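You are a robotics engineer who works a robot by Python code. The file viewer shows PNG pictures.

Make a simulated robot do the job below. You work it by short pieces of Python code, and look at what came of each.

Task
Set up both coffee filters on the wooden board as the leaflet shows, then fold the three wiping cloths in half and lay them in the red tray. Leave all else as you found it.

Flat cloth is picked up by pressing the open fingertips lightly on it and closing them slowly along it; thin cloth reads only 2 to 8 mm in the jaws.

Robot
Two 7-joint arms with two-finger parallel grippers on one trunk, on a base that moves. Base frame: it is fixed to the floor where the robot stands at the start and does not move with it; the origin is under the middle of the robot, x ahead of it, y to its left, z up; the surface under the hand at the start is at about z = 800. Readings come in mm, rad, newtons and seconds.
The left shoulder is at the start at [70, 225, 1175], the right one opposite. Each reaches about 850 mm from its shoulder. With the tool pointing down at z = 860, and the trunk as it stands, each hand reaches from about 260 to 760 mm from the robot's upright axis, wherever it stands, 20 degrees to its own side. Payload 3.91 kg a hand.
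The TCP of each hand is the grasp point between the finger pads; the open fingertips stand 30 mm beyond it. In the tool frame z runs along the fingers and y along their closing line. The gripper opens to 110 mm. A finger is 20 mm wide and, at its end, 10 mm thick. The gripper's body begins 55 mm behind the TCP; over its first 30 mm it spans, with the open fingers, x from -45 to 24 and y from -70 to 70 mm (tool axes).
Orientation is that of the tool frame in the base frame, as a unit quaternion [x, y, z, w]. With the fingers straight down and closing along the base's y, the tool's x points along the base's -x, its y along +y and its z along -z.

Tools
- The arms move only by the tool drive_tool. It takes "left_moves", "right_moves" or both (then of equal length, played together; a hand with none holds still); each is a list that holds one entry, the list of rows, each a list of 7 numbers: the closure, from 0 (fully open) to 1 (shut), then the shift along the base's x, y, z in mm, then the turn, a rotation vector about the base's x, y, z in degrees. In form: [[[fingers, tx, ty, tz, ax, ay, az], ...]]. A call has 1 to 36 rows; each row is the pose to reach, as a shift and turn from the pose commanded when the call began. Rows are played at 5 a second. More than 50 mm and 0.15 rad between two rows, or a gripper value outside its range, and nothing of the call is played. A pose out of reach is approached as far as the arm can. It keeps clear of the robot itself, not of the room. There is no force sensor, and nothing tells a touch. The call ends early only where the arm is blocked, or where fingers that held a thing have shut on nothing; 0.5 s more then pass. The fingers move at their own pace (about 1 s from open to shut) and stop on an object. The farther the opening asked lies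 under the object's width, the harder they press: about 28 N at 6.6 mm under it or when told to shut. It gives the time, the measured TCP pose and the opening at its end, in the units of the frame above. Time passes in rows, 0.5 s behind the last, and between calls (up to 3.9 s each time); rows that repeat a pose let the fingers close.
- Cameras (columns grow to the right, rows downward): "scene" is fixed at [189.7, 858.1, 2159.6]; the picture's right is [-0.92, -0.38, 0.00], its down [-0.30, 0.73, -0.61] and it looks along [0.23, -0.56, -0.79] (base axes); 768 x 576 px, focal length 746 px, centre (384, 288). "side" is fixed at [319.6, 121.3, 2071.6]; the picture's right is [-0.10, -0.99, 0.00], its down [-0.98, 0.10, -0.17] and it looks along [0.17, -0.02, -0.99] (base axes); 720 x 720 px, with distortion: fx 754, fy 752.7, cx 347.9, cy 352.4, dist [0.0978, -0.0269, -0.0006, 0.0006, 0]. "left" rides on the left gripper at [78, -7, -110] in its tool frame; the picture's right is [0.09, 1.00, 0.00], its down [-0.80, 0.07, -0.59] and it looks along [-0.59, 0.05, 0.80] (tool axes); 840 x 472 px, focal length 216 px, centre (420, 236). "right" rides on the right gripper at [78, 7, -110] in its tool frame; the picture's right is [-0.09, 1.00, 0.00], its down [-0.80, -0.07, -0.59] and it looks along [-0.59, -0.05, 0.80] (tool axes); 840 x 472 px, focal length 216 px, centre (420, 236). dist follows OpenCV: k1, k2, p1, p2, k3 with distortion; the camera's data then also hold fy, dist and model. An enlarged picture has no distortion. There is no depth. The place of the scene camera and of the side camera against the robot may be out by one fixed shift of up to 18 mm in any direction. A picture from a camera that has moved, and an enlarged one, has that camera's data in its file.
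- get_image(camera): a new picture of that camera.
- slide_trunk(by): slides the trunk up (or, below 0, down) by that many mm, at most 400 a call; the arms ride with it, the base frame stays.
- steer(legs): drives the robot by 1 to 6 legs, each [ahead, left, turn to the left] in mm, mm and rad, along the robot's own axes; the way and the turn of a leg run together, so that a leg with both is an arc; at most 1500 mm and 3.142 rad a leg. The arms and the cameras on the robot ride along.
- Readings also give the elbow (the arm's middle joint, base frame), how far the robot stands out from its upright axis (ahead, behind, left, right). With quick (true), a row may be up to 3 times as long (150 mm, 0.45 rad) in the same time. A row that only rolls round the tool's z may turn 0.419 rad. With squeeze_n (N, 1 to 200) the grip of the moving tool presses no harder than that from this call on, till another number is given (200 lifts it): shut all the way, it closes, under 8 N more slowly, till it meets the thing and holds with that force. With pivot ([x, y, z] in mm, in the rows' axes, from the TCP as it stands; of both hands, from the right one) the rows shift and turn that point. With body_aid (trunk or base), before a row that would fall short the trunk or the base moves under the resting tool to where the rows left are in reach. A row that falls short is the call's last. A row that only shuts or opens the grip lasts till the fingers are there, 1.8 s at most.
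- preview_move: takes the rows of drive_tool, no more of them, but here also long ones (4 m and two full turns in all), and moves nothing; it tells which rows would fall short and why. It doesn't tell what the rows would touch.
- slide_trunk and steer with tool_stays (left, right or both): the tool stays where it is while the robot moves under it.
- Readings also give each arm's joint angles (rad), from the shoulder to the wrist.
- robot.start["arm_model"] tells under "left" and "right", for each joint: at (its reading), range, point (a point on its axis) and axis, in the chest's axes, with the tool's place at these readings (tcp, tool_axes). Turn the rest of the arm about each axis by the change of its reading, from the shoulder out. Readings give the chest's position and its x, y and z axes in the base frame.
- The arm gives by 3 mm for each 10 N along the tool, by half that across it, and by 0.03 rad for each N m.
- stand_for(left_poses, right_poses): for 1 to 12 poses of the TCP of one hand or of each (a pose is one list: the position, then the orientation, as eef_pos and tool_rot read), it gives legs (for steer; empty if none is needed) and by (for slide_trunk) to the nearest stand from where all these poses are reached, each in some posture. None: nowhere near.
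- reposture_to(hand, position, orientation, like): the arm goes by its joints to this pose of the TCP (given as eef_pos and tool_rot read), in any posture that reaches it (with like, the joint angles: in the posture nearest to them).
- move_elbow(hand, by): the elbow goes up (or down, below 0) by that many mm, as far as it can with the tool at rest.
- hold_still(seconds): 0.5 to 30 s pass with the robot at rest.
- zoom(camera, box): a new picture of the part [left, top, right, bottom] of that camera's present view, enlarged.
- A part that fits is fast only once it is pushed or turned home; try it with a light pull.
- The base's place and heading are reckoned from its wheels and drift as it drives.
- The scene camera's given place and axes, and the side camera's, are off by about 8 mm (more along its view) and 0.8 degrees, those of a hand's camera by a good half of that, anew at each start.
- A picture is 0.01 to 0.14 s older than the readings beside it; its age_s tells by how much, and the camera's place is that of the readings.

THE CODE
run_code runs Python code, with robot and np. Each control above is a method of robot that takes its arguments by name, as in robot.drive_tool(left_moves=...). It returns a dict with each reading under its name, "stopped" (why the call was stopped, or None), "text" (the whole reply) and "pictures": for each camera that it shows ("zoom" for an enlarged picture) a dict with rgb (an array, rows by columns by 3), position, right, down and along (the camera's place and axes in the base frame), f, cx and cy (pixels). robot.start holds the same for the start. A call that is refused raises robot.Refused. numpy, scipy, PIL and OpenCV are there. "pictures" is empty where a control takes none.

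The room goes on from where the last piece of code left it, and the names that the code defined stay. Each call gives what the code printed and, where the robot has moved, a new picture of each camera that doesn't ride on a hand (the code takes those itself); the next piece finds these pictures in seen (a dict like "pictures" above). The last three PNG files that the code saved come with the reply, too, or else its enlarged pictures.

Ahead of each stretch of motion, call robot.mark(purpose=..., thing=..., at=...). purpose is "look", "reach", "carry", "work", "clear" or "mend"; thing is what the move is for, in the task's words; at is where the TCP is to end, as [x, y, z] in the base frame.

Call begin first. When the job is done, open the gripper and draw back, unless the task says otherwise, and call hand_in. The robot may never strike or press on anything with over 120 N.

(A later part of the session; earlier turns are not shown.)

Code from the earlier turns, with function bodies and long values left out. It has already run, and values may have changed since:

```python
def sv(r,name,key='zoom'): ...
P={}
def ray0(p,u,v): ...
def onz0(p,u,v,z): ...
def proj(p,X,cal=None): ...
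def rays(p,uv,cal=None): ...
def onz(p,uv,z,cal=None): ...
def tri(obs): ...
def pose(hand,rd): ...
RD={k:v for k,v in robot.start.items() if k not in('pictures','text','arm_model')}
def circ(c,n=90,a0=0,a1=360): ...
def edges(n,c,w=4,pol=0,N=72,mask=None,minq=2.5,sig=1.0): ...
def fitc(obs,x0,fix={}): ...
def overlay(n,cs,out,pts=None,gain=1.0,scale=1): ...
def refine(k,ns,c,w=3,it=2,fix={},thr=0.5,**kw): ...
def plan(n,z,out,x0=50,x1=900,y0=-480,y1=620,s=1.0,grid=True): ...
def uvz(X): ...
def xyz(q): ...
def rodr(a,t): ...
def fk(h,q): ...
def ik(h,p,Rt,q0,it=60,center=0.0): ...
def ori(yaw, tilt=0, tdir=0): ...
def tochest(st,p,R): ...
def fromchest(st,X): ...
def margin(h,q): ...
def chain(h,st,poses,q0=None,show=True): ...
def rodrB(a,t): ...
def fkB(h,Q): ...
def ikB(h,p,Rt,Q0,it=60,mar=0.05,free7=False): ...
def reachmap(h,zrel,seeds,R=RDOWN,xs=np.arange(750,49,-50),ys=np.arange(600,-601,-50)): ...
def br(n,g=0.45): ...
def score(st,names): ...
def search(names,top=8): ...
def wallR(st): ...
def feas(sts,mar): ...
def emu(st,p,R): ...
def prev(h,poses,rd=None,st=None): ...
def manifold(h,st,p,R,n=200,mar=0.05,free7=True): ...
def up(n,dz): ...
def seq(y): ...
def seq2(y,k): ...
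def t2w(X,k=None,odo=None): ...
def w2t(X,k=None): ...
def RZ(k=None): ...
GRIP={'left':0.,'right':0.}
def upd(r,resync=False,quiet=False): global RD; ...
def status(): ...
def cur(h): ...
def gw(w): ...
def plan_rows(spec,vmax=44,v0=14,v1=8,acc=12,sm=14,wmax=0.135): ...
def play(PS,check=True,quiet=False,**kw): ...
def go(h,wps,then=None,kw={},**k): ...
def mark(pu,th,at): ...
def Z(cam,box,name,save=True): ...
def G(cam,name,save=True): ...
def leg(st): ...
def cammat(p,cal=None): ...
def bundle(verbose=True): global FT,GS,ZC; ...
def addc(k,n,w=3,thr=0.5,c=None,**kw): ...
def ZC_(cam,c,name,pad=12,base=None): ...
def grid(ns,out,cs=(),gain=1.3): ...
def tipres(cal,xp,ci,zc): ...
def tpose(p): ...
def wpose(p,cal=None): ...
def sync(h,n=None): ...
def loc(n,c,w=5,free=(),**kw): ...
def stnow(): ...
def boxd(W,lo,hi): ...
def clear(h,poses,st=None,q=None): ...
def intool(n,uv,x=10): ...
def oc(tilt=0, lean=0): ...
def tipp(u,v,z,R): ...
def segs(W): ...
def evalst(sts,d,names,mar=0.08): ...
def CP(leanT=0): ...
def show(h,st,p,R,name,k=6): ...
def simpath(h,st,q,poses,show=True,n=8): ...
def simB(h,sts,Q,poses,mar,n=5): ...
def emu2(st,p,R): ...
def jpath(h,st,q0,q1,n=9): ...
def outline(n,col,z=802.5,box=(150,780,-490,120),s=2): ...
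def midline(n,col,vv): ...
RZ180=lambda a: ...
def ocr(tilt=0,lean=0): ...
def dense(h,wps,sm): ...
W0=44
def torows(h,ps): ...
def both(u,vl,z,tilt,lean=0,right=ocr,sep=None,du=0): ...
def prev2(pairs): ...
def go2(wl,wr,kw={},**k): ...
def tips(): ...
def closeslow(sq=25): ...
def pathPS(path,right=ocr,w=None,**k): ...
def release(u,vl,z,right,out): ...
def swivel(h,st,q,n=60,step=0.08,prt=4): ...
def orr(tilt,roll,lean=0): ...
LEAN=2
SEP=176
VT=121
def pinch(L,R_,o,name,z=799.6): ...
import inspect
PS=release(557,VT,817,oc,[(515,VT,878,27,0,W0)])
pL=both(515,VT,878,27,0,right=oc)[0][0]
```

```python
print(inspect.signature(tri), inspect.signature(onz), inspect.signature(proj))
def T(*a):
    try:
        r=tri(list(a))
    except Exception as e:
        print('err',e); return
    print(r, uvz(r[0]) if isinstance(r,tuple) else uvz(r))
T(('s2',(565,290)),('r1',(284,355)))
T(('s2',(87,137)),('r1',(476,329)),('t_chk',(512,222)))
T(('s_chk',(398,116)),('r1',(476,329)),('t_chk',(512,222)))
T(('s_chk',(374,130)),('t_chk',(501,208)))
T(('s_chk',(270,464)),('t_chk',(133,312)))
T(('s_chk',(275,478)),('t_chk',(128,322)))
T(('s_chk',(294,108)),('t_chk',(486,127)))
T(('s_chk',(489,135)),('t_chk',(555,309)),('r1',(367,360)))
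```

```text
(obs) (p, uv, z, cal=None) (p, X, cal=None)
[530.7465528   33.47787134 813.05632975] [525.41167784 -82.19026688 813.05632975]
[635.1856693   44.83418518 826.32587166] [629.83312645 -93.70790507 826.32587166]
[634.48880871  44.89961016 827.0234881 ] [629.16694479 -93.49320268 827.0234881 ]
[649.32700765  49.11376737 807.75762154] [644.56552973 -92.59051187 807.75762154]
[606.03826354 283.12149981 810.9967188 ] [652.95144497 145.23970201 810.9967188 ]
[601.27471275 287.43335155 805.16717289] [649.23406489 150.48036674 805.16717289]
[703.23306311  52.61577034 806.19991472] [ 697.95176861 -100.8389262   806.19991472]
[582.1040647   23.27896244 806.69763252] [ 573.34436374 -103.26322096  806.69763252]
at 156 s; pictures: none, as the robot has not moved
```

```python
Z('side',[400,170,620,390],'tb',True)
Z('scene',[295,190,455,310],'sb',True)
for n in ('tb','sb'):
    try:
        print(n, midline(n,'blue',[-225,-240,-280,-330,-380,-415,-440]))
    except Exception as e: print('err',e)
print(LEAN, SEP, W0)
for h,(u,v) in (('left',(609.5,-240)),('right',(605.5,-416))):
    R=oc(0,LEAN); p=tipp(u,v,818,R); print(h,p)
import dis
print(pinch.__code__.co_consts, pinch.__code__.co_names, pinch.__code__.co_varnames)
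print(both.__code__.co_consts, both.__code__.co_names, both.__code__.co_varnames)
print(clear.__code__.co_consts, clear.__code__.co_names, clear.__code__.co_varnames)
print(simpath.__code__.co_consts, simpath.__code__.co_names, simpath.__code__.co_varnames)
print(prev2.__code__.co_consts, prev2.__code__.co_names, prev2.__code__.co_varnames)
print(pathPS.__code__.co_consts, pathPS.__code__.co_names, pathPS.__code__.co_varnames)
```

```text
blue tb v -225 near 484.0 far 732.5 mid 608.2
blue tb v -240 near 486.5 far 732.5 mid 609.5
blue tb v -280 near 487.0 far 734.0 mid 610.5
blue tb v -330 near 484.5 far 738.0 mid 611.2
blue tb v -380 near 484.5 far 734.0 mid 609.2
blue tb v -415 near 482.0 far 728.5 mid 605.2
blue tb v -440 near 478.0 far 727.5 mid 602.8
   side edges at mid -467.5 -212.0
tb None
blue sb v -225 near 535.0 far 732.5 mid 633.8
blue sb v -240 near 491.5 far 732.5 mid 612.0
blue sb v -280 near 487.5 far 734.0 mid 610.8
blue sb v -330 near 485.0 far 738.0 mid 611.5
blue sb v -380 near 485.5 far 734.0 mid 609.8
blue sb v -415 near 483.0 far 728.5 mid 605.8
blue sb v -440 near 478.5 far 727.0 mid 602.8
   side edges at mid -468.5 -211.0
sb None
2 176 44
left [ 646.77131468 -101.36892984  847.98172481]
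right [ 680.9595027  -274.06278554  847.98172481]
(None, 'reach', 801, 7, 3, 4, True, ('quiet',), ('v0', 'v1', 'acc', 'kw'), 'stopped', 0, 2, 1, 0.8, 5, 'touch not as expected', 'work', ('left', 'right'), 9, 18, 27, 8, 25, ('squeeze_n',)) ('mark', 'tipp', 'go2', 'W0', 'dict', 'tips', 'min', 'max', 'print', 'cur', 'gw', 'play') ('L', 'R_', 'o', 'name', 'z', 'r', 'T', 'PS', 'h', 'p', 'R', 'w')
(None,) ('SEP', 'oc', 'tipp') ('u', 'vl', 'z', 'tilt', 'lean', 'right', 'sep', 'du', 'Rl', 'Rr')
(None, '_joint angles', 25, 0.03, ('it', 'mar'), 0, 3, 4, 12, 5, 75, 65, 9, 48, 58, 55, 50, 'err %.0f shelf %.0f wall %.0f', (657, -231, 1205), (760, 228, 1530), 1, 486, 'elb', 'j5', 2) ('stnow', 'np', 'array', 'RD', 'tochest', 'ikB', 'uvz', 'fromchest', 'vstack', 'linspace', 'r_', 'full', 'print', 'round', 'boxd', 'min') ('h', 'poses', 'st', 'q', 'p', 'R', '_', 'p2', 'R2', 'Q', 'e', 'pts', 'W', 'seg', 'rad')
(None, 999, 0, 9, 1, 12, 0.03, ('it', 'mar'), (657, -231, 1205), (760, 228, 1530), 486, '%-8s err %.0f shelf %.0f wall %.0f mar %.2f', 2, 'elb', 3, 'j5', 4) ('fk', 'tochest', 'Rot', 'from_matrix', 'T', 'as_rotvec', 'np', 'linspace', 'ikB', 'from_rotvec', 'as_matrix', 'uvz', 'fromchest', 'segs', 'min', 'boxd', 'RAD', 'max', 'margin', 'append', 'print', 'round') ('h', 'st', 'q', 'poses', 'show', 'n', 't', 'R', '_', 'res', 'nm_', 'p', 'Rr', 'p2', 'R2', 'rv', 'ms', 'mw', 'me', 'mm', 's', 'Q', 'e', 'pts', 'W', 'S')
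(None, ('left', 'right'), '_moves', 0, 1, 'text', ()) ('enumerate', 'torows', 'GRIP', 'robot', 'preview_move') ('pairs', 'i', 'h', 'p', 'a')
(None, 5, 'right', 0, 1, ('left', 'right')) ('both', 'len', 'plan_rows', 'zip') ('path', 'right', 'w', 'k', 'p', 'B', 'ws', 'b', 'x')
at 156 s; pictures: tb.png, sb.png
```

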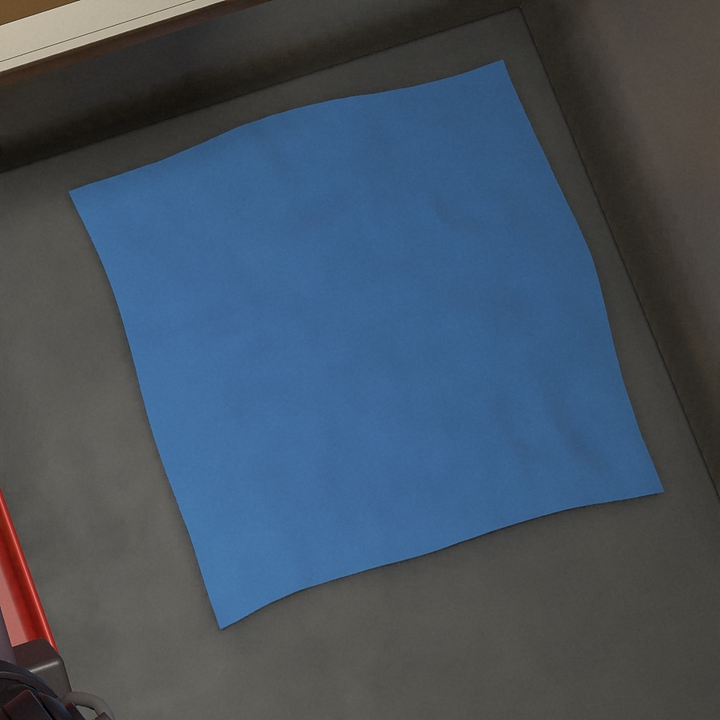

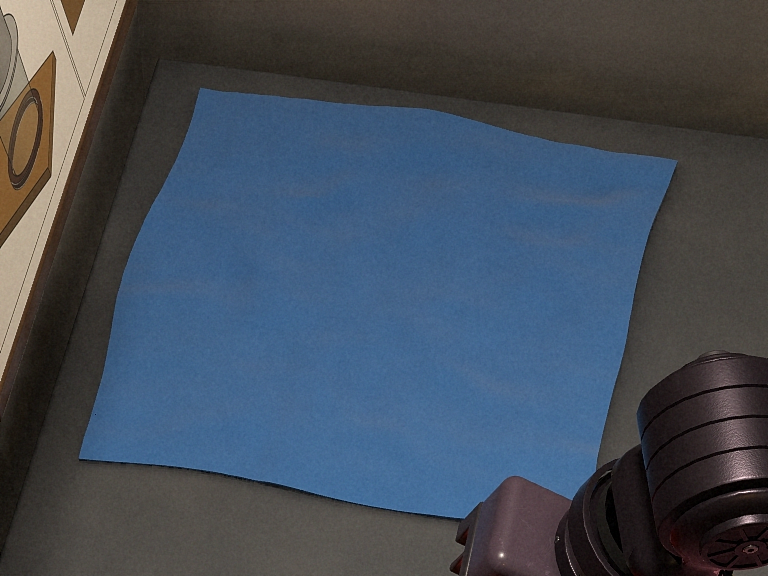

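```python
LB=(608.5,-240); RB=(604.5,-416)
def pr(u,v,z,t,l):
    R=oc(t,l); return (tipp(u,v,z,R),R)
wl=[pr(530,0,890,20,1),pr(580,-170,875,6,2),pr(LB[0],-235,845,0,2),pr(*LB,818,0,2)]
wr=[pr(530,-176,890,20,1),pr(577,-346,875,6,2),pr(RB[0],-411,845,0,2),pr(*RB,818,0,2)]
st=stnow()
for h,w in (('left',wl),('right',wr)):
    print(h)
    q=np.array(RD[h+'_joint angles']) if h+'_joint angles' in RD else None
    ex=[('touch',pr(*(LB if h=='left' else RB),799.6,0,2))]
    simpath(h,st,q,[('w%d'%i,x) for i,x in enumerate(w)]+ex)
PS=plan_rows({'left':[(p,R,W0) for p,R in wl],'right':[(p,R,W0) for p,R in wr]},vmax=40,v0=14,v1=6,acc=10,sm=5)
print({h:len(PS[h]) for h in PS})
```

```text
left
w0       err 0 shelf 114 wall 436 mar 0.32 [ 0.91  0.78 -1.55  1.94 -1.15 -0.93  1.27] elb [ 465.  297. 1234.] j5 [ 493.   23. 1158.]
w1       err 0 shelf 27 wall 270 mar 0.18 [ 1.02  0.18 -1.43  1.16 -1.28 -0.58  1.14] elb [ 491.  119. 1221.] j5 [ 588. -143. 1159.]
w2       err 0 shelf 19 wall 205 mar 0.10 [ 1.09 -0.3  -1.44  0.25 -1.14 -0.33  0.73] elb [ 444.  -15. 1246.] j5 [ 625. -206. 1135.]
w3       err 1 shelf 27 wall 200 mar 0.12 [ 0.92 -0.28 -0.81  0.25 -0.85 -0.88  0.18] elb [ 433.    0. 1213.] j5 [ 619. -174. 1084.]
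touch    err 0 shelf 75 wall 200 mar 0.11 [ 0.85 -0.29 -0.66  0.25 -0.63 -0.97 -0.07] elb [ 423.    2. 1200.] j5 [ 604. -169. 1059.]
right
w0       err 0 shelf 175 wall 110 mar 0.52 [ 0.02  0.11 -0.7   1.74  0.28 -1.36  1.71] elb [ 120. -297. 1074.] j5 [ 381. -182. 1086.]
w1       err 0 shelf 127 wall 94 mar 0.38 [ 0.25 -0.02 -0.16  1.39  0.03 -1.54  1.41] elb [ 197. -288. 1087.] j5 [ 480. -326. 1088.]
w2       err 0 shelf 135 wall 29 mar 0.38 [ 0.49  0.01 -0.06  0.98 -0.01 -1.47  1.34] elb [ 259. -317. 1119.] j5 [ 532. -386. 1072.]
w3       err 0 shelf 177 wall 24 mar 0.41 [ 0.53  0.01 -0.06  0.86 -0.02 -1.38  1.34] elb [ 266. -320. 1124.] j5 [ 533. -391. 1052.]
touch    err 0 shelf 195 wall 24 mar 0.41 [ 0.55  0.01 -0.06  0.77 -0.02 -1.31  1.34] elb [ 272. -322. 1128.] j5 [ 534. -391. 1038.]
{'left': 15, 'right': 15}
at 156 s; pictures: none, as the robot has not moved
```

```python
print(st)
print(RD.keys())
r=prev2([(wl[i],wr[i]) for i in range(4)]+[(pr(*LB,799.6,0,2),pr(*RB,799.6,0,2))]); print(r)
```

```text
[np.float64(108.33282332970285), np.float64(-11.274103905763475), np.float64(-4.424053268429419), np.float64(200.89999999999995)]
dict_keys(['stopped', 'time', 'left_eef_pos', 'left_tool_rot', 'left_gripper_width', 'left_joint angles', 'left_elbow', 'right_eef_pos', 'right_tool_rot', 'right_gripper_width', 'right_joint angles', 'right_elbow', "left joints allow a turn about the tool's z of", "right joints allow a turn about the tool's z of", 'trunk travel left (down, up)', 'robot x, y, heading', 'stands out', 'chest position', 'chest axes'])
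every row is in reach
at 156 s; pictures: scene, side
```

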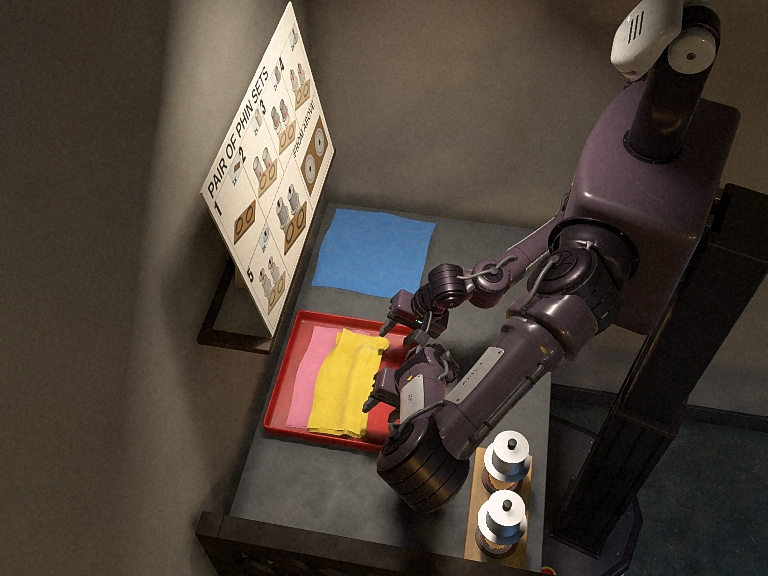

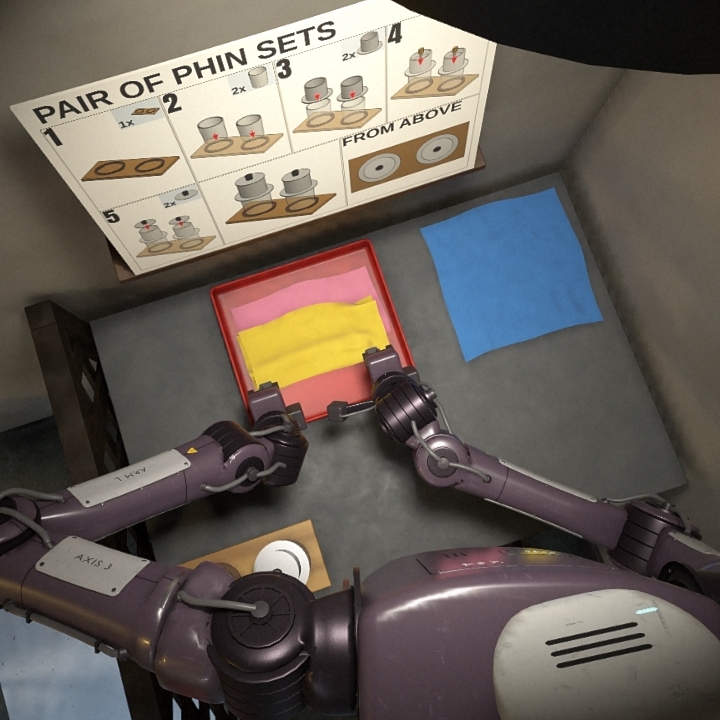

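```python
def routine(VT2=121):
    A=[('a0',(520,0,888,22,1)),('a1',(560,-170,870,10,2)),('a2',(600,-235,835,1,2)),('pre',(608.5,-240,818,0,2)),('touch',(608.5,-240,799.6,0,2)),
       ('l1',(600,-238,860,6,2)),('l2',(585,-225,930,18,1)),('l3',(580,-150,965,25,0)),('l4',(585,VT2,962,30,0)),('y0',(615,VT2,945,34,0)),('y1',(626,VT2,932,35,0)),('y2',(598,VT2,914,35,0)),('y3',(552,VT2,862,35,0)),('y4',(520,VT2,817,35,0))]
    return A
for dz in (0,-60,-110):
    st2=list(st); st2[3]+=dz
    print('==== trunk',st2[3])
    for h in ('left','right'):
        print(h)
        q=np.array(RD[h+'_joint angles'])
        poses=[('now',cur(h)[:2])]+[(n,pr(u,v-(176 if h=='right' else 0),z,t,l)) for n,(u,v,z,t,l) in routine()]
        simpath(h,st2,q,poses)
```

```text
9  1.32 -1.76  2.31 -0.7  -0.99  0.88] elb [ 391.  412. 1260.] j5 [ 440.  161. 1132.]
a0       err 0 shelf 110 wall 433 mar 0.03 [ 1.05  0.76 -1.57  2.1  -1.44 -0.89  1.6 ] elb [ 484.  285. 1200.] j5 [ 474.    3. 1158.]
a1       err 0 shelf 62 wall 270 mar 0.03 [ 1.15  0.22 -1.52  1.41 -1.39 -0.56  1.41] elb [ 509.  126. 1194.] j5 [ 550. -154. 1156.]
a2       err 0 shelf 34 wall 205 mar 0.09 [ 1.17 -0.12 -1.53  0.69 -1.27 -0.31  1.04] elb [ 481.   28. 1201.] j5 [ 615. -213. 1126.]
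pre      err 0 shelf 35 wall 200 mar 0.18 [ 1.16 -0.22 -1.56  0.46 -1.23 -0.24  0.93] elb [4.640e+02 1.000e+00 1.201e+03] j5 [ 623. -219. 1110.]
touch    err 0 shelf 47 wall 200 mar 0.11 [ 1.14 -0.29 -1.58  0.32 -1.18 -0.21  0.86] elb [ 450.  -15. 1196.] j5 [ 620. -220. 1092.]
l1       err 0 shelf 26 wall 200 mar 0.16 [ 1.2  -0.06 -1.52  0.88 -1.3  -0.4   1.16] elb [ 491.   43. 1207.] j5 [ 597. -216. 1150.]
l2       err 0 shelf 26 wall 203 mar 0.03 [ 1.35  0.03 -1.61  1.29 -1.44 -0.51  1.54] elb [ 513.   64. 1247.] j5 [ 532. -219. 1213.]
l3       err 0 shelf 52 wall 218 mar 0.03 [ 1.56  0.21 -1.81  1.71 -1.44 -0.46  1.82] elb [ 533.  115. 1308.] j5 [ 488. -158. 1239.]
l4       err 0 shelf 49 wall 305 mar 0.03 [ 1.63  1.29 -2.02  2.33 -1.08 -0.75  1.2 ] elb [ 415.  401. 1312.] j5 [ 489.  140. 1224.]
y0       err 0 shelf 98 wall 553 mar 0.20 [ 1.58  1.27 -2.06  2.24 -0.88 -0.82  1.04] elb [ 419.  399. 1306.] j5 [ 503.  149. 1196.]
y1       err 0 shelf 94 wall 553 mar 0.28 [ 1.55  1.25 -2.08  2.19 -0.78 -0.84  0.97] elb [ 422.  396. 1302.] j5 [ 509.  153. 1179.]
y2       err 0 shelf 98 wall 553 mar 0.28 [ 1.5   1.27 -2.14  2.23 -0.67 -0.92  0.92] elb [ 418.  399. 1296.] j5 [ 485.  157. 1158.]
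y3       err 0 shelf 130 wall 553 mar 0.22 [ 1.39  1.21 -2.35  2.22 -0.2  -1.05  0.66] elb [ 426.  391. 1280.] j5 [ 437.  172. 1096.]
y4       err 0 shelf 171 wall 553 mar 0.03 [ 1.32  1.05 -2.54  2.14  0.18 -1.1   0.53] elb [ 453.  361. 1259.] j5 [ 402.  179. 1044.]
right
now      err 0 shelf 221 wall 101 mar 0.50 [ 0.28  0.12 -1.24  1.75  0.63 -1.43  1.9 ] elb [ 185. -313. 1026.] j5 [ 348.  -79. 1051.]
a0       err 0 shelf 193 wall 90 mar 0.51 [ 0.06  0.18 -0.79  1.92  0.47 -1.49  1.62] elb [ 124. -317. 1017.] j5 [ 366. -176. 1069.]
a1       err 0 shelf 152 wall 94 mar 0.37 [ 0.17  0.   -0.2   1.64  0.26 -1.63  1.22] elb [ 173. -287. 1021.] j5 [ 454. -313. 1069.]
a2       err 0 shelf 156 wall 29 mar 0.37 [ 0.45  0.   -0.09  1.18  0.2  -1.61  1.16] elb [ 249. -312. 1052.] j5 [ 528. -373. 1050.]
pre      err 0 shelf 184 wall 24 mar 0.40 [ 0.51 -0.01 -0.08  1.05  0.19 -1.55  1.16] elb [ 262. -314. 1061.] j5 [ 540. -378. 1038.]
touch    err 0 shelf 194 wall 24 mar 0.39 [ 0.51 -0.01 -0.07  0.99  0.18 -1.5   1.16] elb [ 264. -313. 1062.] j5 [ 540. -378. 1024.]
l1       err 0 shelf 176 wall 24 mar 0.39 [ 0.39 -0.   -0.06  1.33  0.19 -1.61  1.14] elb [ 233. -307. 1044.] j5 [ 510. -375. 1067.]
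l2       err 0 shelf 170 wall 27 mar 0.34 [ 0.24 -0.06  0.01  1.71  0.19 -1.64  1.08] elb [ 197. -279. 1027.] j5 [ 456. -362. 1113.]
l3       err 0 shelf 145 wall 44 mar 0.33 [ 0.12 -0.06 -0.17  1.92  0.24 -1.62  1.21] elb [ 165. -265. 1018.] j5 [ 425. -299. 1132.]
l4       err 0 shelf 126 wall 108 mar 0.38 [ 0.42  0.   -1.09  1.72  0.48 -1.56  1.92] elb [ 235. -291. 1043.] j5 [ 414.  -81. 1118.]
y0       err 0 shelf 128 wall 124 mar 0.38 [ 0.41 -0.02 -1.07  1.62  0.46 -1.41  1.92] elb [ 235. -284. 1042.] j5 [ 428.  -80. 1099.]
y1       err 0 shelf 128 wall 131 mar 0.36 [ 0.4  -0.04 -1.06  1.57  0.45 -1.34  1.92] elb [ 234. -279. 1042.] j5 [ 434.  -80. 1087.]
y2       err 0 shelf 133 wall 119 mar 0.37 [ 0.37  0.03 -1.13  1.63  0.49 -1.33  1.94] elb [ 219. -295. 1036.] j5 [ 406.  -82. 1070.]
y3       err 0 shelf 170 wall 99 mar 0.44 [ 0.3   0.12 -1.25  1.65  0.57 -1.23  2.  ] elb [ 190. -315. 1028.] j5 [ 359.  -84. 1026.]
y4       err 0 shelf 235 wall 92 mar 0.53 [ 0.24  0.17 -1.33  1.61  0.61 -1.13  2.04] elb [ 170. -322. 1024.] j5 [326. -85. 989.]
==== trunk 90.89999999999995
left
now      err 0 shelf 167 wall 553 mar 0.09 [ 1.08  1.34 -1.64  2.43 -1.09 -0.92  1.19] elb [ 394.  412. 1221.] j5 [ 444.  143. 1140.]
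a0       err 0 shelf 74 wall 423 mar 0.03 [ 1.44  0.71 -1.83  2.23 -1.43 -0.66  1.83] elb [ 515.  265. 1229.] j5 [ 457.   -7. 1164.]
a1       err 0 shelf 52 wall 270 mar 0.04 [ 1.41  0.22 -1.71  1.53 -1.36 -0.32  1.59] elb [ 530.  120. 1214.] j5 [ 533. -160. 1161.]
a2       err 0 shelf 39 wall 205 mar 0.12 [ 1.36 -0.07 -1.73  0.89 -1.29 -0.07  1.26] elb [ 502.   36. 1200.] j5 [ 600. -223. 1130.]
pre      err 0 shelf 39 wall 200 mar 0.18 [ 1.34 -0.14 -1.77  0.73 -1.26 -0.02  1.19] elb [ 491.   18. 1192.] j5 [ 610. -229. 1113.]
touch    err 0 shelf 50 wall 200 mar 0.21 [ 1.3  -0.17 -1.79  0.67 -1.23 -0.01  1.16] elb [ 484.   12. 1183.] j5 [ 609. -229. 1094.]
l1       err 0 shelf 36 wall 200 mar 0.16 [ 1.41 -0.04 -1.72  1.03 -1.31 -0.16  1.36] elb [ 509.   45. 1213.] j5 [ 581. -225. 1153.]
l2       err 0 shelf 38 wall 203 mar 0.03 [ 1.55  0.02 -1.71  1.38 -1.44 -0.31  1.65] elb [ 519.   61. 1255.] j5 [ 516. -222. 1214.]
l3       err 0 shelf 56 wall 216 mar 0.03 [ 1.74  0.2  -1.84  1.78 -1.44 -0.3   1.88] elb [ 529.  115. 1310.] j5 [ 476. -157. 1238.]
l4       err 0 shelf 53 wall 306 mar 0.03 [ 1.85  1.29 -2.05  2.4  -1.26 -0.61  1.34] elb [ 413.  403. 1284.] j5 [ 480.  131. 1227.]
y0       err 0 shelf 102 wall 553 mar 0.12 [ 1.79  1.28 -2.09  2.32 -1.1  -0.72  1.21] elb [ 416.  401. 1277.] j5 [ 499.  139. 1200.]
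y1       err 0 shelf 96 wall 553 mar 0.20 [ 1.76  1.27 -2.11  2.27 -1.01 -0.75  1.14] elb [ 418.  399. 1274.] j5 [ 507.  143. 1184.]
y2       err 0 shelf 99 wall 553 mar 0.19 [ 1.71  1.28 -2.15  2.33 -0.95 -0.84  1.14] elb [ 415.  402. 1267.] j5 [ 485.  145. 1164.]
y3       err 0 shelf 127 wall 553 mar 0.17 [ 1.57  1.28 -2.32  2.35 -0.57 -1.03  0.91] elb [ 413.  403. 1251.] j5 [ 445.  161. 1103.]
y4       err 0 shelf 185 wall 553 mar 0.03 [ 1.47  1.19 -2.54  2.3  -0.02 -1.12  0.57] elb [ 429.  389. 1236.] j5 [ 405.  178. 1045.]
right
now      err 0 shelf 221 wall 90 mar 0.42 [ 0.38  0.13 -1.28  1.86  0.67 -1.59  1.92] elb [ 212. -324.  987.] j5 [ 353.  -81. 1041.]
a0       err 0 shelf 193 wall 75 mar 0.35 [ 0.17  0.22 -0.86  2.    0.6  -1.65  1.58] elb [ 152. -336.  974.] j5 [ 371. -173. 1058.]
a1       err 0 shelf 152 wall 85 mar 0.23 [ 0.24  0.07 -0.29  1.72  0.47 -1.78  1.1 ] elb [ 187. -309.  976.] j5 [ 460. -306. 1059.]
a2       err 0 shelf 156 wall 29 mar 0.23 [ 0.48  0.03 -0.16  1.28  0.39 -1.75  1.02] elb [ 253. -321. 1007.] j5 [ 534. -365. 1039.]
pre      err 0 shelf 184 wall 24 mar 0.27 [ 0.52  0.01 -0.14  1.17  0.38 -1.69  1.02] elb [ 264. -319. 1013.] j5 [ 545. -369. 1027.]
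touch    err 0 shelf 194 wall 24 mar 0.32 [ 0.52  0.   -0.12  1.13  0.37 -1.64  1.01] elb [ 264. -316. 1012.] j5 [ 545. -369. 1013.]
l1       err 0 shelf 176 wall 24 mar 0.26 [ 0.43  0.03 -0.13  1.42  0.4  -1.75  1.  ] elb [ 241. -319. 1000.] j5 [ 517. -367. 1057.]
l2       err 0 shelf 170 wall 27 mar 0.22 [ 0.31  0.02 -0.09  1.76  0.43 -1.78  0.96] elb [ 211. -305.  984.] j5 [ 465. -355. 1105.]
l3       err 0 shelf 145 wall 44 mar 0.22 [ 0.23  0.02 -0.27  1.96  0.48 -1.77  1.11] elb [ 189. -297.  976.] j5 [ 434. -293. 1123.]
l4       err 0 shelf 126 wall 97 mar 0.25 [ 0.51 -0.02 -1.11  1.78  0.57 -1.69  1.86] elb [ 261. -292. 1007.] j5 [ 418.  -76. 1109.]
y0       err 0 shelf 128 wall 123 mar 0.33 [ 0.49 -0.04 -1.08  1.69  0.56 -1.54  1.84] elb [ 256. -284. 1004.] j5 [ 431.  -75. 1089.]
y1       err 0 shelf 128 wall 130 mar 0.35 [ 0.47 -0.06 -1.07  1.64  0.55 -1.47  1.83] elb [ 252. -279. 1001.] j5 [ 437.  -74. 1077.]
y2       err 0 shelf 133 wall 117 mar 0.35 [ 0.44  0.02 -1.15  1.71  0.59 -1.47  1.86] elb [ 238. -297.  995.] j5 [ 409.  -77. 1060.]
y3       err 0 shelf 170 wall 92 mar 0.43 [ 0.37  0.13 -1.29  1.76  0.66 -1.38  1.93] elb [ 210. -322.  986.] j5 [ 361.  -81. 1015.]
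y4       err 0 shelf 235 wall 81 mar 0.54 [ 0.32  0.19 -1.37  1.74  0.71 -1.27  1.98] elb [ 188. -333.  981.] j5 [327. -83. 977.]
at 156 s; pictures: none, as the robot has not moved
```

```python
A=[('a0',(520,0,885,23,1)),('a1',(552,-150,868,15,2)),('a2',(592,-228,836,5,2)),('pre',(608.5,-240,818,0,2)),('touch',(608.5,-240,799.6,0,2)),
   ('l1',(598,-238,850,8,2)),('l2',(577,-230,915,20,1)),('l3',(570,-190,957,26,0)),('l4',(575,-40,966,29,0)),('l5',(585,121,958,31,0))]
for h in ('left','right'):
    print(h)
    q=np.array(RD[h+'_joint angles'])
    poses=[(n,pr(u-(4 if (h=='right' and v<-200) else 0),v-(176 if h=='right' else 0),z,t,l)) for n,(u,v,z,t,l) in A]
    simpath(h,st,q,poses)
```

```text
left
a0       err 0 shelf 135 wall 436 mar 0.36 [ 0.84  0.78 -1.54  1.97 -1.09 -1.04  1.23] elb [ 456.  300. 1224.] j5 [ 475.   26. 1146.]
a1       err 0 shelf 83 wall 290 mar 0.22 [ 0.9   0.28 -1.43  1.41 -1.24 -0.85  1.22] elb [ 478.  154. 1195.] j5 [ 534. -121. 1141.]
a2       err 0 shelf 48 wall 212 mar 0.24 [ 0.99 -0.1  -1.39  0.67 -1.12 -0.57  0.87] elb [ 461.   40. 1215.] j5 [ 598. -192. 1120.]
pre      err 0 shelf 47 wall 200 mar 0.12 [ 0.92 -0.28 -0.81  0.25 -0.85 -0.88  0.18] elb [ 433.    0. 1213.] j5 [ 619. -174. 1084.]
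touch    err 0 shelf 75 wall 200 mar 0.11 [ 0.85 -0.29 -0.66  0.25 -0.63 -0.97 -0.07] elb [ 423.    2. 1200.] j5 [ 604. -169. 1059.]
l1       err 0 shelf 74 wall 200 mar 0.15 [ 0.69 -0.11 -0.79  0.84 -0.89 -1.17  0.32] elb [ 414.   58. 1154.] j5 [ 585. -164. 1097.]
l2       err 0 shelf 72 wall 202 mar 0.31 [ 0.57 -0.02 -0.84  1.27 -0.98 -1.45  0.5 ] elb [ 396.   90. 1129.] j5 [ 533. -161. 1142.]
l3       err 0 shelf 85 wall 210 mar 0.36 [ 0.43  0.03 -0.74  1.54 -1.09 -1.65  0.52] elb [ 369.  116. 1108.] j5 [ 510. -125. 1166.]
l4       err 0 shelf 98 wall 261 mar 0.21 [ 0.11  0.31 -0.42  1.98 -1.25 -1.59  0.44] elb [ 308.  225. 1089.] j5 [ 497.   28. 1173.]
l5       err 0 shelf 108 wall 412 mar 0.19 [-0.12  1.09 -0.37  2.2  -0.85 -1.04  0.47] elb [ 314.  411. 1227.] j5 [ 477.  179. 1194.]
right
a0       err 0 shelf 198 wall 102 mar 0.52 [-0.02  0.17 -0.73  1.78  0.29 -1.29  1.75] elb [ 103. -309. 1075.] j5 [ 361. -185. 1079.]
a1       err 0 shelf 167 wall 112 mar 0.41 [ 0.04  0.   -0.17  1.6  -0.03 -1.38  1.49] elb [ 137. -277. 1074.] j5 [ 421. -312. 1075.]
a2       err 0 shelf 167 wall 36 mar 0.40 [ 0.35  0.01 -0.04  1.15 -0.09 -1.41  1.4 ] elb [ 222. -309. 1099.] j5 [ 495. -383. 1060.]
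pre      err 0 shelf 187 wall 24 mar 0.42 [ 0.53  0.02 -0.07  0.86 -0.08 -1.38  1.4 ] elb [ 265. -323. 1124.] j5 [ 532. -395. 1052.]
touch    err 0 shelf 197 wall 24 mar 0.42 [ 0.55  0.02 -0.07  0.76 -0.07 -1.31  1.4 ] elb [ 271. -325. 1129.] j5 [ 533. -395. 1038.]
l1       err 0 shelf 188 wall 24 mar 0.42 [ 0.34  0.01 -0.    1.2  -0.11 -1.4   1.39] elb [ 218. -308. 1097.] j5 [ 490. -392. 1070.]
l2       err 0 shelf 186 wall 26 mar 0.32 [ 0.13 -0.08  0.14  1.62 -0.19 -1.41  1.34] elb [ 168. -266. 1079.] j5 [ 426. -385. 1108.]
l3       err 0 shelf 179 wall 34 mar 0.26 [ 0.03 -0.14  0.09  1.82 -0.19 -1.42  1.36] elb [ 146. -240. 1077.] j5 [ 404. -351. 1133.]
l4       err 0 shelf 140 wall 85 mar 0.28 [ 0.04  0.1  -0.52  1.87  0.1  -1.37  1.72] elb [ 127. -296. 1074.] j5 [ 398. -227. 1136.]
l5       err 0 shelf 140 wall 102 mar 0.43 [ 0.34  0.03 -1.1   1.62  0.38 -1.37  2.02] elb [ 213. -294. 1093.] j5 [ 407.  -87. 1125.]
at 156 s; pictures: none, as the robot has not moved
```

```python
def bw(A,w=W0):
    wl=[];wr=[]
    for (u,v,z,t,l) in A:
        du=-4*np.clip((-v-100)/130,0,1)
        wl.append(pr(u,v,z,t,l)+(w,)); wr.append(pr(u+du,v-176,z,t,l)+(w,))
    return {'left':wl,'right':wr}
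W=bw([a for n,a in A[:4]])
mark('reach','blue cloth',W['left'][-1][0])
PS=plan_rows(W,vmax=38,v0=14,v1=6,acc=10,sm=5)
r=play(PS)
tips()
G('left','l1',True); G('right','r1',True)
Z('side',[380,170,620,410],'tb',True)
```

```text
t 161.3 stopped None chest [116.2, -14.8, 1372.4] base [108.5, -15.3, -0.075]
  left world [ 645.2 -100.4  847.1] uvz [ 608.2 -237.7  847.1] lag [-0.6  1.1 -0.9] [ 0.13 -0.02 -0.36] w 44.5 q [0.74, -0.21, -0.61, 0.55, -0.73, -1.14, 0.0] elb [ 415.   29. 1169.]
  right world [ 680.4 -274.5  847. ] uvz [ 604.9 -415.2  847. ] lag [ 0.4 -0.2 -1. ] [ 0.14 -0.17  0.13] w 44.2 q [0.5, 0.01, -0.06, 0.91, -0.02, -1.39, 1.34] elb [ 260. -319. 1119.]
  left tip [ 608.4 -239.6  817.3] cmd [ 608.5 -240.   818. ] w 44.5
  right tip [ 604.6 -416.3  817. ] cmd [ 604.5 -416.   818. ] w 44.2
at 161 s; pictures: scene, side, l1.png, r1.png, tb.png
```

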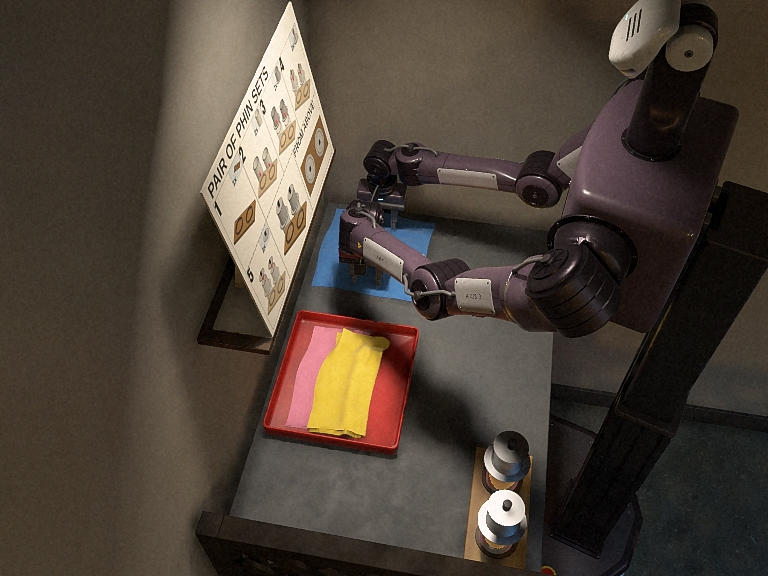

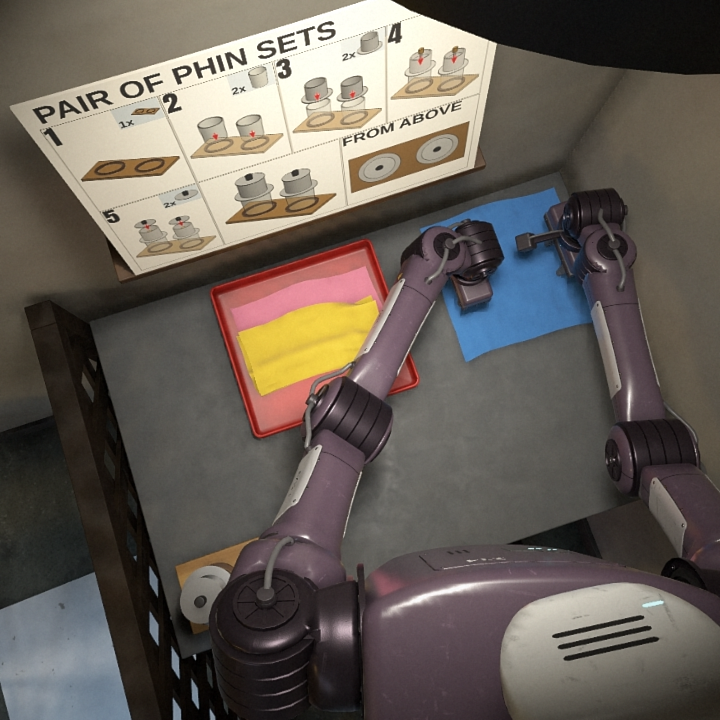

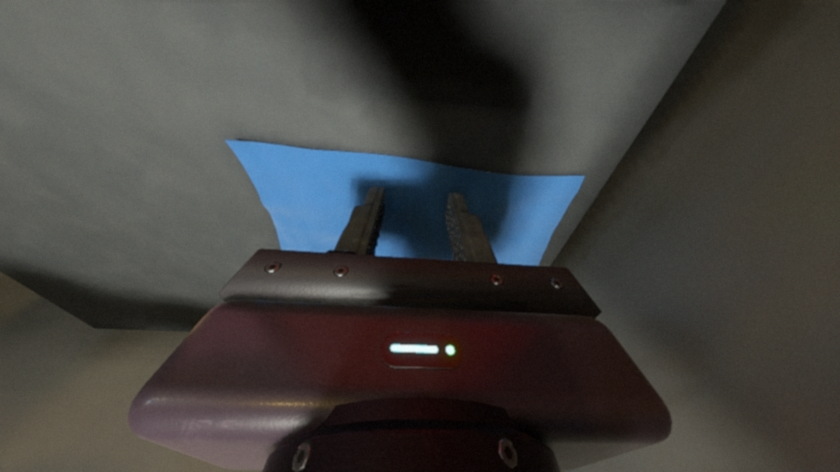

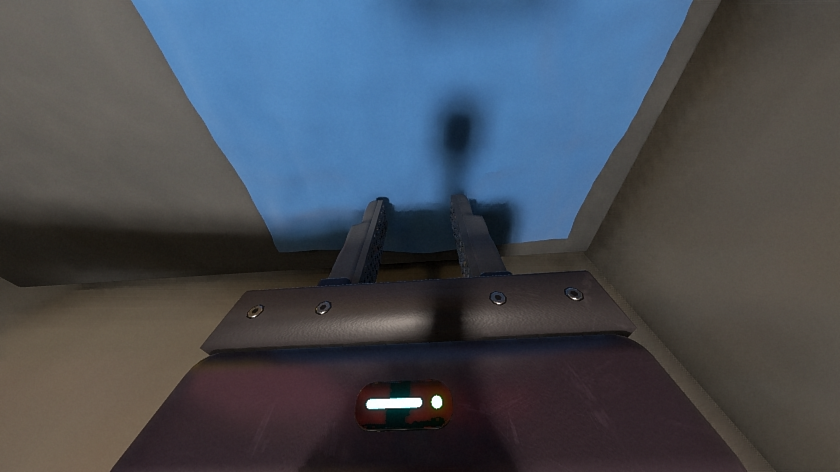

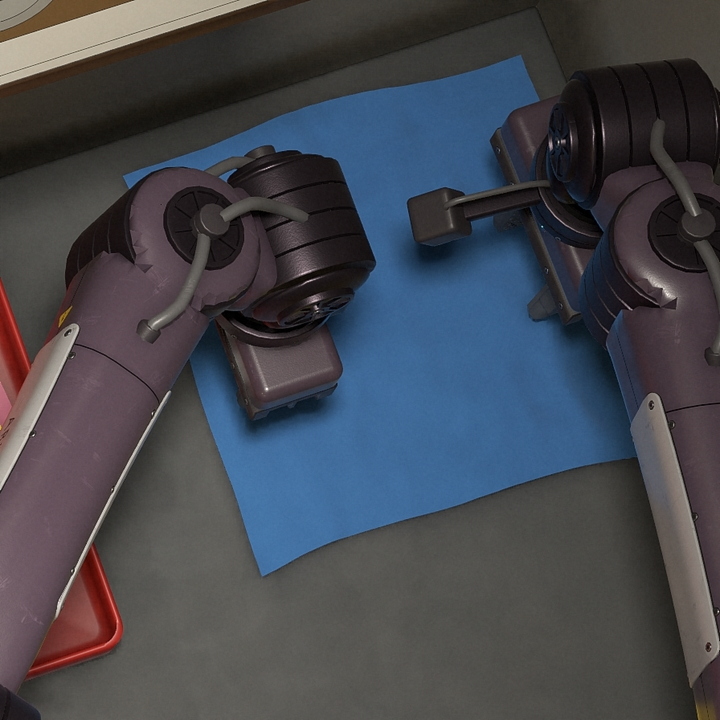

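```python
status()
G('left','l1',False); G('right','r1',False)
for n,pts in (('l1',[(226,140),(584,176)]),('r1',[(277,251),(567,238)])):
    for p in pts:
        try: print(n,p,np.round(uvz(onz(P[n],p,802.0)),1))
        except Exception as e:
            try: print(n,p,np.round(uvz(onz(n,p,802.0)),1))
            except Exception as e2: print('err',e,e2)
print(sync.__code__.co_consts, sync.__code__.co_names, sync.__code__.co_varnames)
```

```text
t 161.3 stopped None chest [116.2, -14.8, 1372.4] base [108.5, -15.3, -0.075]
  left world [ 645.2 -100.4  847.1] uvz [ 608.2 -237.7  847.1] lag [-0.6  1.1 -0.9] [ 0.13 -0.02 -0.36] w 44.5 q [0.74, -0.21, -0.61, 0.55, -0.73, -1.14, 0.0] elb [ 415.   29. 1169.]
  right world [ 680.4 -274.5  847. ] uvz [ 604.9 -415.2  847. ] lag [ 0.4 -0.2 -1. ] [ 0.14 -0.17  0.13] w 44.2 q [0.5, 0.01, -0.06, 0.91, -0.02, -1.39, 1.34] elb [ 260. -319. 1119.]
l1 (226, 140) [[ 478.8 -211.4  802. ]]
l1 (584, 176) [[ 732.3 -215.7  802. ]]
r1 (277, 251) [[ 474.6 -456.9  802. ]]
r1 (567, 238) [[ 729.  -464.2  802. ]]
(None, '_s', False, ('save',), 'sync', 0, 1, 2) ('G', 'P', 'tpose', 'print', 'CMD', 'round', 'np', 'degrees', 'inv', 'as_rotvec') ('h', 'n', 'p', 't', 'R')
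at 161 s; pictures: none, as the robot has not moved
```

```python
sync('left'); sync('right')
tips()
r=pinch((607.5,-240),(603.5,-416),oc(0,LEAN),'blue cloth')
status(); tips()
G('left','l1',True); G('right','r1',True)
```

```text
sync left [-0.2  0.3 -0.7] [ 0.13 -0.1  -0.36]
sync right [ 0.1 -0.3 -1. ] [ 0.05 -0.19  0.12]
  left tip [ 608.4 -239.6  817.3] cmd [ 608.4 -239.6  817.3] w 44.5
  right tip [ 604.6 -416.3  817. ] cmd [ 604.6 -416.3  817. ] w 44.2
4 rows
  left tip [ 608.  -240.1  801.8] cmd [ 607.5 -240.   799.6] w 44.5
  right tip [ 604.3 -416.4  801.7] cmd [ 603.5 -416.   799.6] w 44.2
t 165.1 stopped None chest [115.2, -14.6, 1372.5] base [108.6, -15.3, -0.075]
  left world [ 645.9 -102.   831.9] uvz [ 608.5 -239.4  831.9] lag [ 1.1 -0.2  2.3] [ 0.2   0.07 -0.04] w 2.6 q [0.78, -0.24, -0.63, 0.42, -0.65, -1.07, -0.07] elb [ 416.   17. 1178.]
  right world [ 681.2 -273.8  831.6] uvz [ 605.8 -414.7  831.6] lag [2.2 0.7 2. ] [ 0.56 -0.21 -0.03] w 2.1 q [0.53, 0.0, -0.05, 0.82, -0.02, -1.33, 1.34] elb [ 267. -321. 1123.]
  left tip [ 608.7 -241.3  802. ] cmd [ 607.5 -240.   799.6] w 2.6
  right tip [ 605.6 -415.6  801.7] cmd [ 603.5 -416.   799.6] w 2.1
t 165.1 stopped None chest [115.2, -14.6, 1372.5] base [108.6, -15.3, -0.075]
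  left world [ 645.9 -102.   831.9] uvz [ 608.5 -239.4  831.9] lag [ 1.1 -0.2  2.3] [ 0.2   0.07 -0.04] w 2.6 q [0.78, -0.24, -0.63, 0.42, -0.65, -1.07, -0.07] elb [ 416.   17. 1178.]
  right world [ 681.2 -273.8  831.6] uvz [ 605.8 -414.7  831.6] lag [2.2 0.7 2. ] [ 0.56 -0.21 -0.03] w 2.1 q [0.53, 0.0, -0.05, 0.82, -0.02, -1.33, 1.34] elb [ 267. -321. 1123.]
  left tip [ 608.7 -241.3  802. ] cmd [ 607.5 -240.   799.6] w 2.6
  right tip [ 605.6 -415.6  801.7] cmd [ 603.5 -416.   799.6] w 2.1
at 165 s; pictures: scene, side, l1.png, r1.png
```

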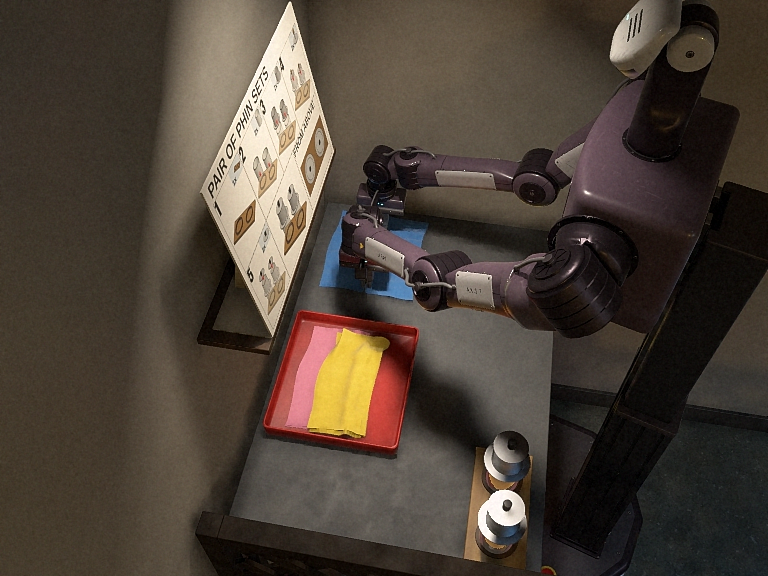

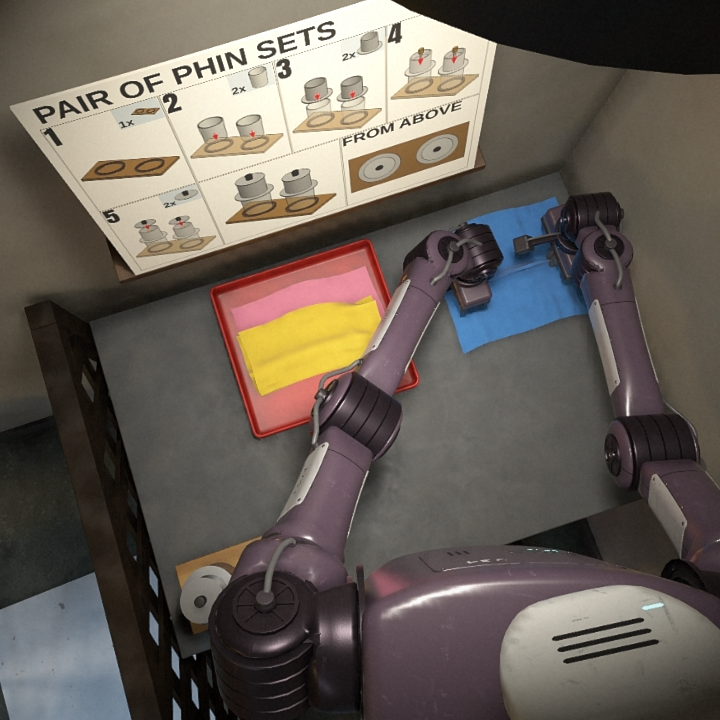

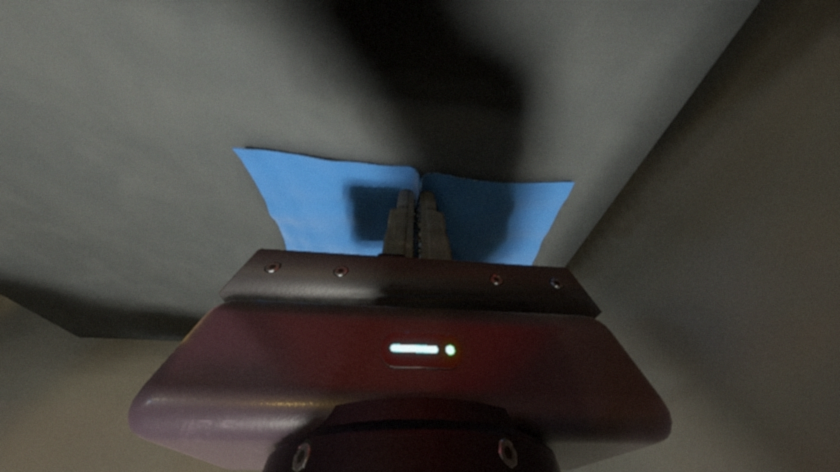

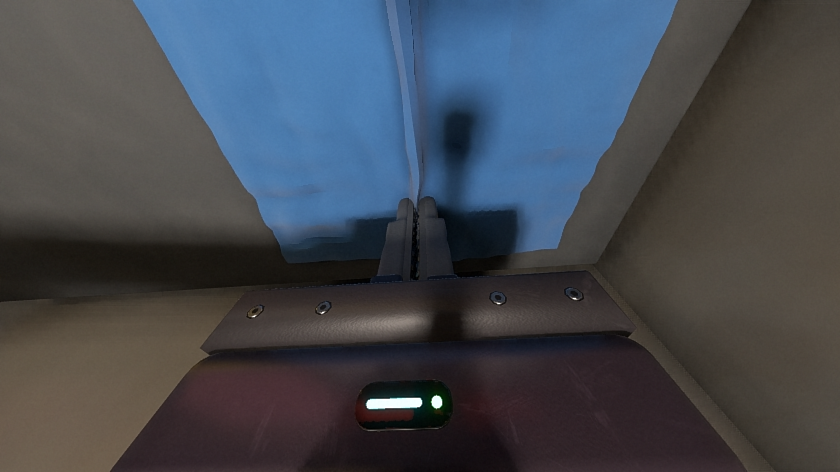

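```python
def bw2(A,w):
    wl=[];wr=[]
    for (u,v,z,t,l,du) in A:
        wl.append(pr(u,v,z,t,l)+(w,)); wr.append(pr(u+du,v-176,z,t,l)+(w,))
    return {'left':wl,'right':wr}
print(GRIP, cur('left')[2:] )
liftB=[(606,-240,815,1,2,-4),(599,-238,852,8,2,-4),(581,-232,915,19,1,-2),(572,-195,958,26,0,0)]
for h in ('left','right'):
    simpath(h,stnow(),np.array(RD[h+'_joint angles']),[('l%d'%i,x[:2]) for i,x in enumerate(bw2(liftB,0)[h])])
W=bw2(liftB,0)
PS=plan_rows(W,vmax=20,v0=6,v1=8,acc=5,sm=5)
print(len(PS['left']), PS['left'][0], PS['left'][-1])
```

```text
{'left': 1.0, 'right': 1.0} ()
l0       err 0 shelf 94 wall 198 mar 0.16 [ 0.74 -0.21 -0.63  0.53 -0.7  -1.12 -0.  ] elb [ 414.   26. 1169.] j5 [ 601. -164. 1065.]
l1       err 0 shelf 83 wall 200 mar 0.21 [ 0.61 -0.11 -0.7   0.91 -0.79 -1.26  0.16] elb [ 400.   60. 1140.] j5 [ 577. -159. 1091.]
l2       err 0 shelf 82 wall 202 mar 0.30 [ 0.52 -0.03 -0.79  1.3  -0.82 -1.48  0.3 ] elb [ 384.   89. 1120.] j5 [ 529. -157. 1135.]
l3       err 0 shelf 92 wall 208 mar 0.36 [ 0.42  0.06 -0.77  1.58 -0.87 -1.64  0.35] elb [ 369.  122. 1105.] j5 [ 501. -125. 1162.]
l0       err 0 shelf 198 wall 23 mar 0.41 [ 0.49  0.01 -0.06  0.9  -0.02 -1.37  1.34] elb [ 258. -321. 1118.] j5 [ 526. -391. 1048.]
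l1       err 0 shelf 186 wall 24 mar 0.40 [ 0.33 -0.   -0.01  1.22 -0.04 -1.41  1.33] elb [ 219. -307. 1096.] j5 [ 492. -388. 1071.]
l2       err 0 shelf 184 wall 26 mar 0.32 [ 0.15 -0.08  0.11  1.6  -0.1  -1.43  1.27] elb [ 175. -271. 1080.] j5 [ 437. -382. 1109.]
l3       err 0 shelf 180 wall 32 mar 0.25 [ 0.04 -0.15  0.08  1.82 -0.11 -1.42  1.28] elb [ 149. -241. 1077.] j5 [ 407. -350. 1134.]
13 (array([ 644.09295917, -101.96022589,  835.18055765]), Rotation.from_matrix(array([[-0.21608818,  0.97627573,  0.01384176],
                            [ 0.97574996,  0.21643512, -0.03267819],
                            [-0.03489877,  0.00644473, -0.99937007]])), 1.0) (array([587.80764078, -69.42068867, 984.96382139]), Rotation.from_matrix(array([[-2.16439614e-01,  8.77489039e-01,  4.27980000e-01],
                            [ 9.76296007e-01,  1.94534636e-01,  9.48808818e-02],
                            [-2.77555756e-17,  4.38371147e-01, -8.98794046e-01]])), 1.0)
at 165 s; pictures: none, as the robot has not moved
```

```python
mark('work','blue cloth',W['left'][-1][0])
r=play(PS)
tips()
Z('scene',[290,190,480,332],'sb',True)
G('right','r1',True); G('left','l1',True)
```

```text
t 168.2 stopped None chest [114.5, -14.1, 1372.2] base [108.5, -15.3, -0.075]
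  left world [587.4 -67.3 986.4] uvz [ 558.9 -192.8  986.4] lag [-0.4  2.2  1.4] [-0.3   0.25 -0.03] w 2.3 q [0.41, 0.06, -0.76, 1.6, -0.89, -1.66, 0.34] elb [ 364.  125. 1103.]
  right world [ 626.1 -240.2  985.6] uvz [ 559.3 -370.   985.6] lag [0.2 1.1 0.6] [ 0.23  0.15 -0.08] w 2.1 q [0.04, -0.16, 0.1, 1.83, -0.17, -1.43, 1.33] elb [ 149. -237. 1077.]
  left tip [ 571.9 -194.2  958.8] cmd [ 572. -195.  958.] w 2.3
  right tip [ 572.1 -370.1  958.4] cmd [ 572. -371.  958.] w 2.1
at 169 s; pictures: scene, side, sb.png, r1.png, l1.png
```

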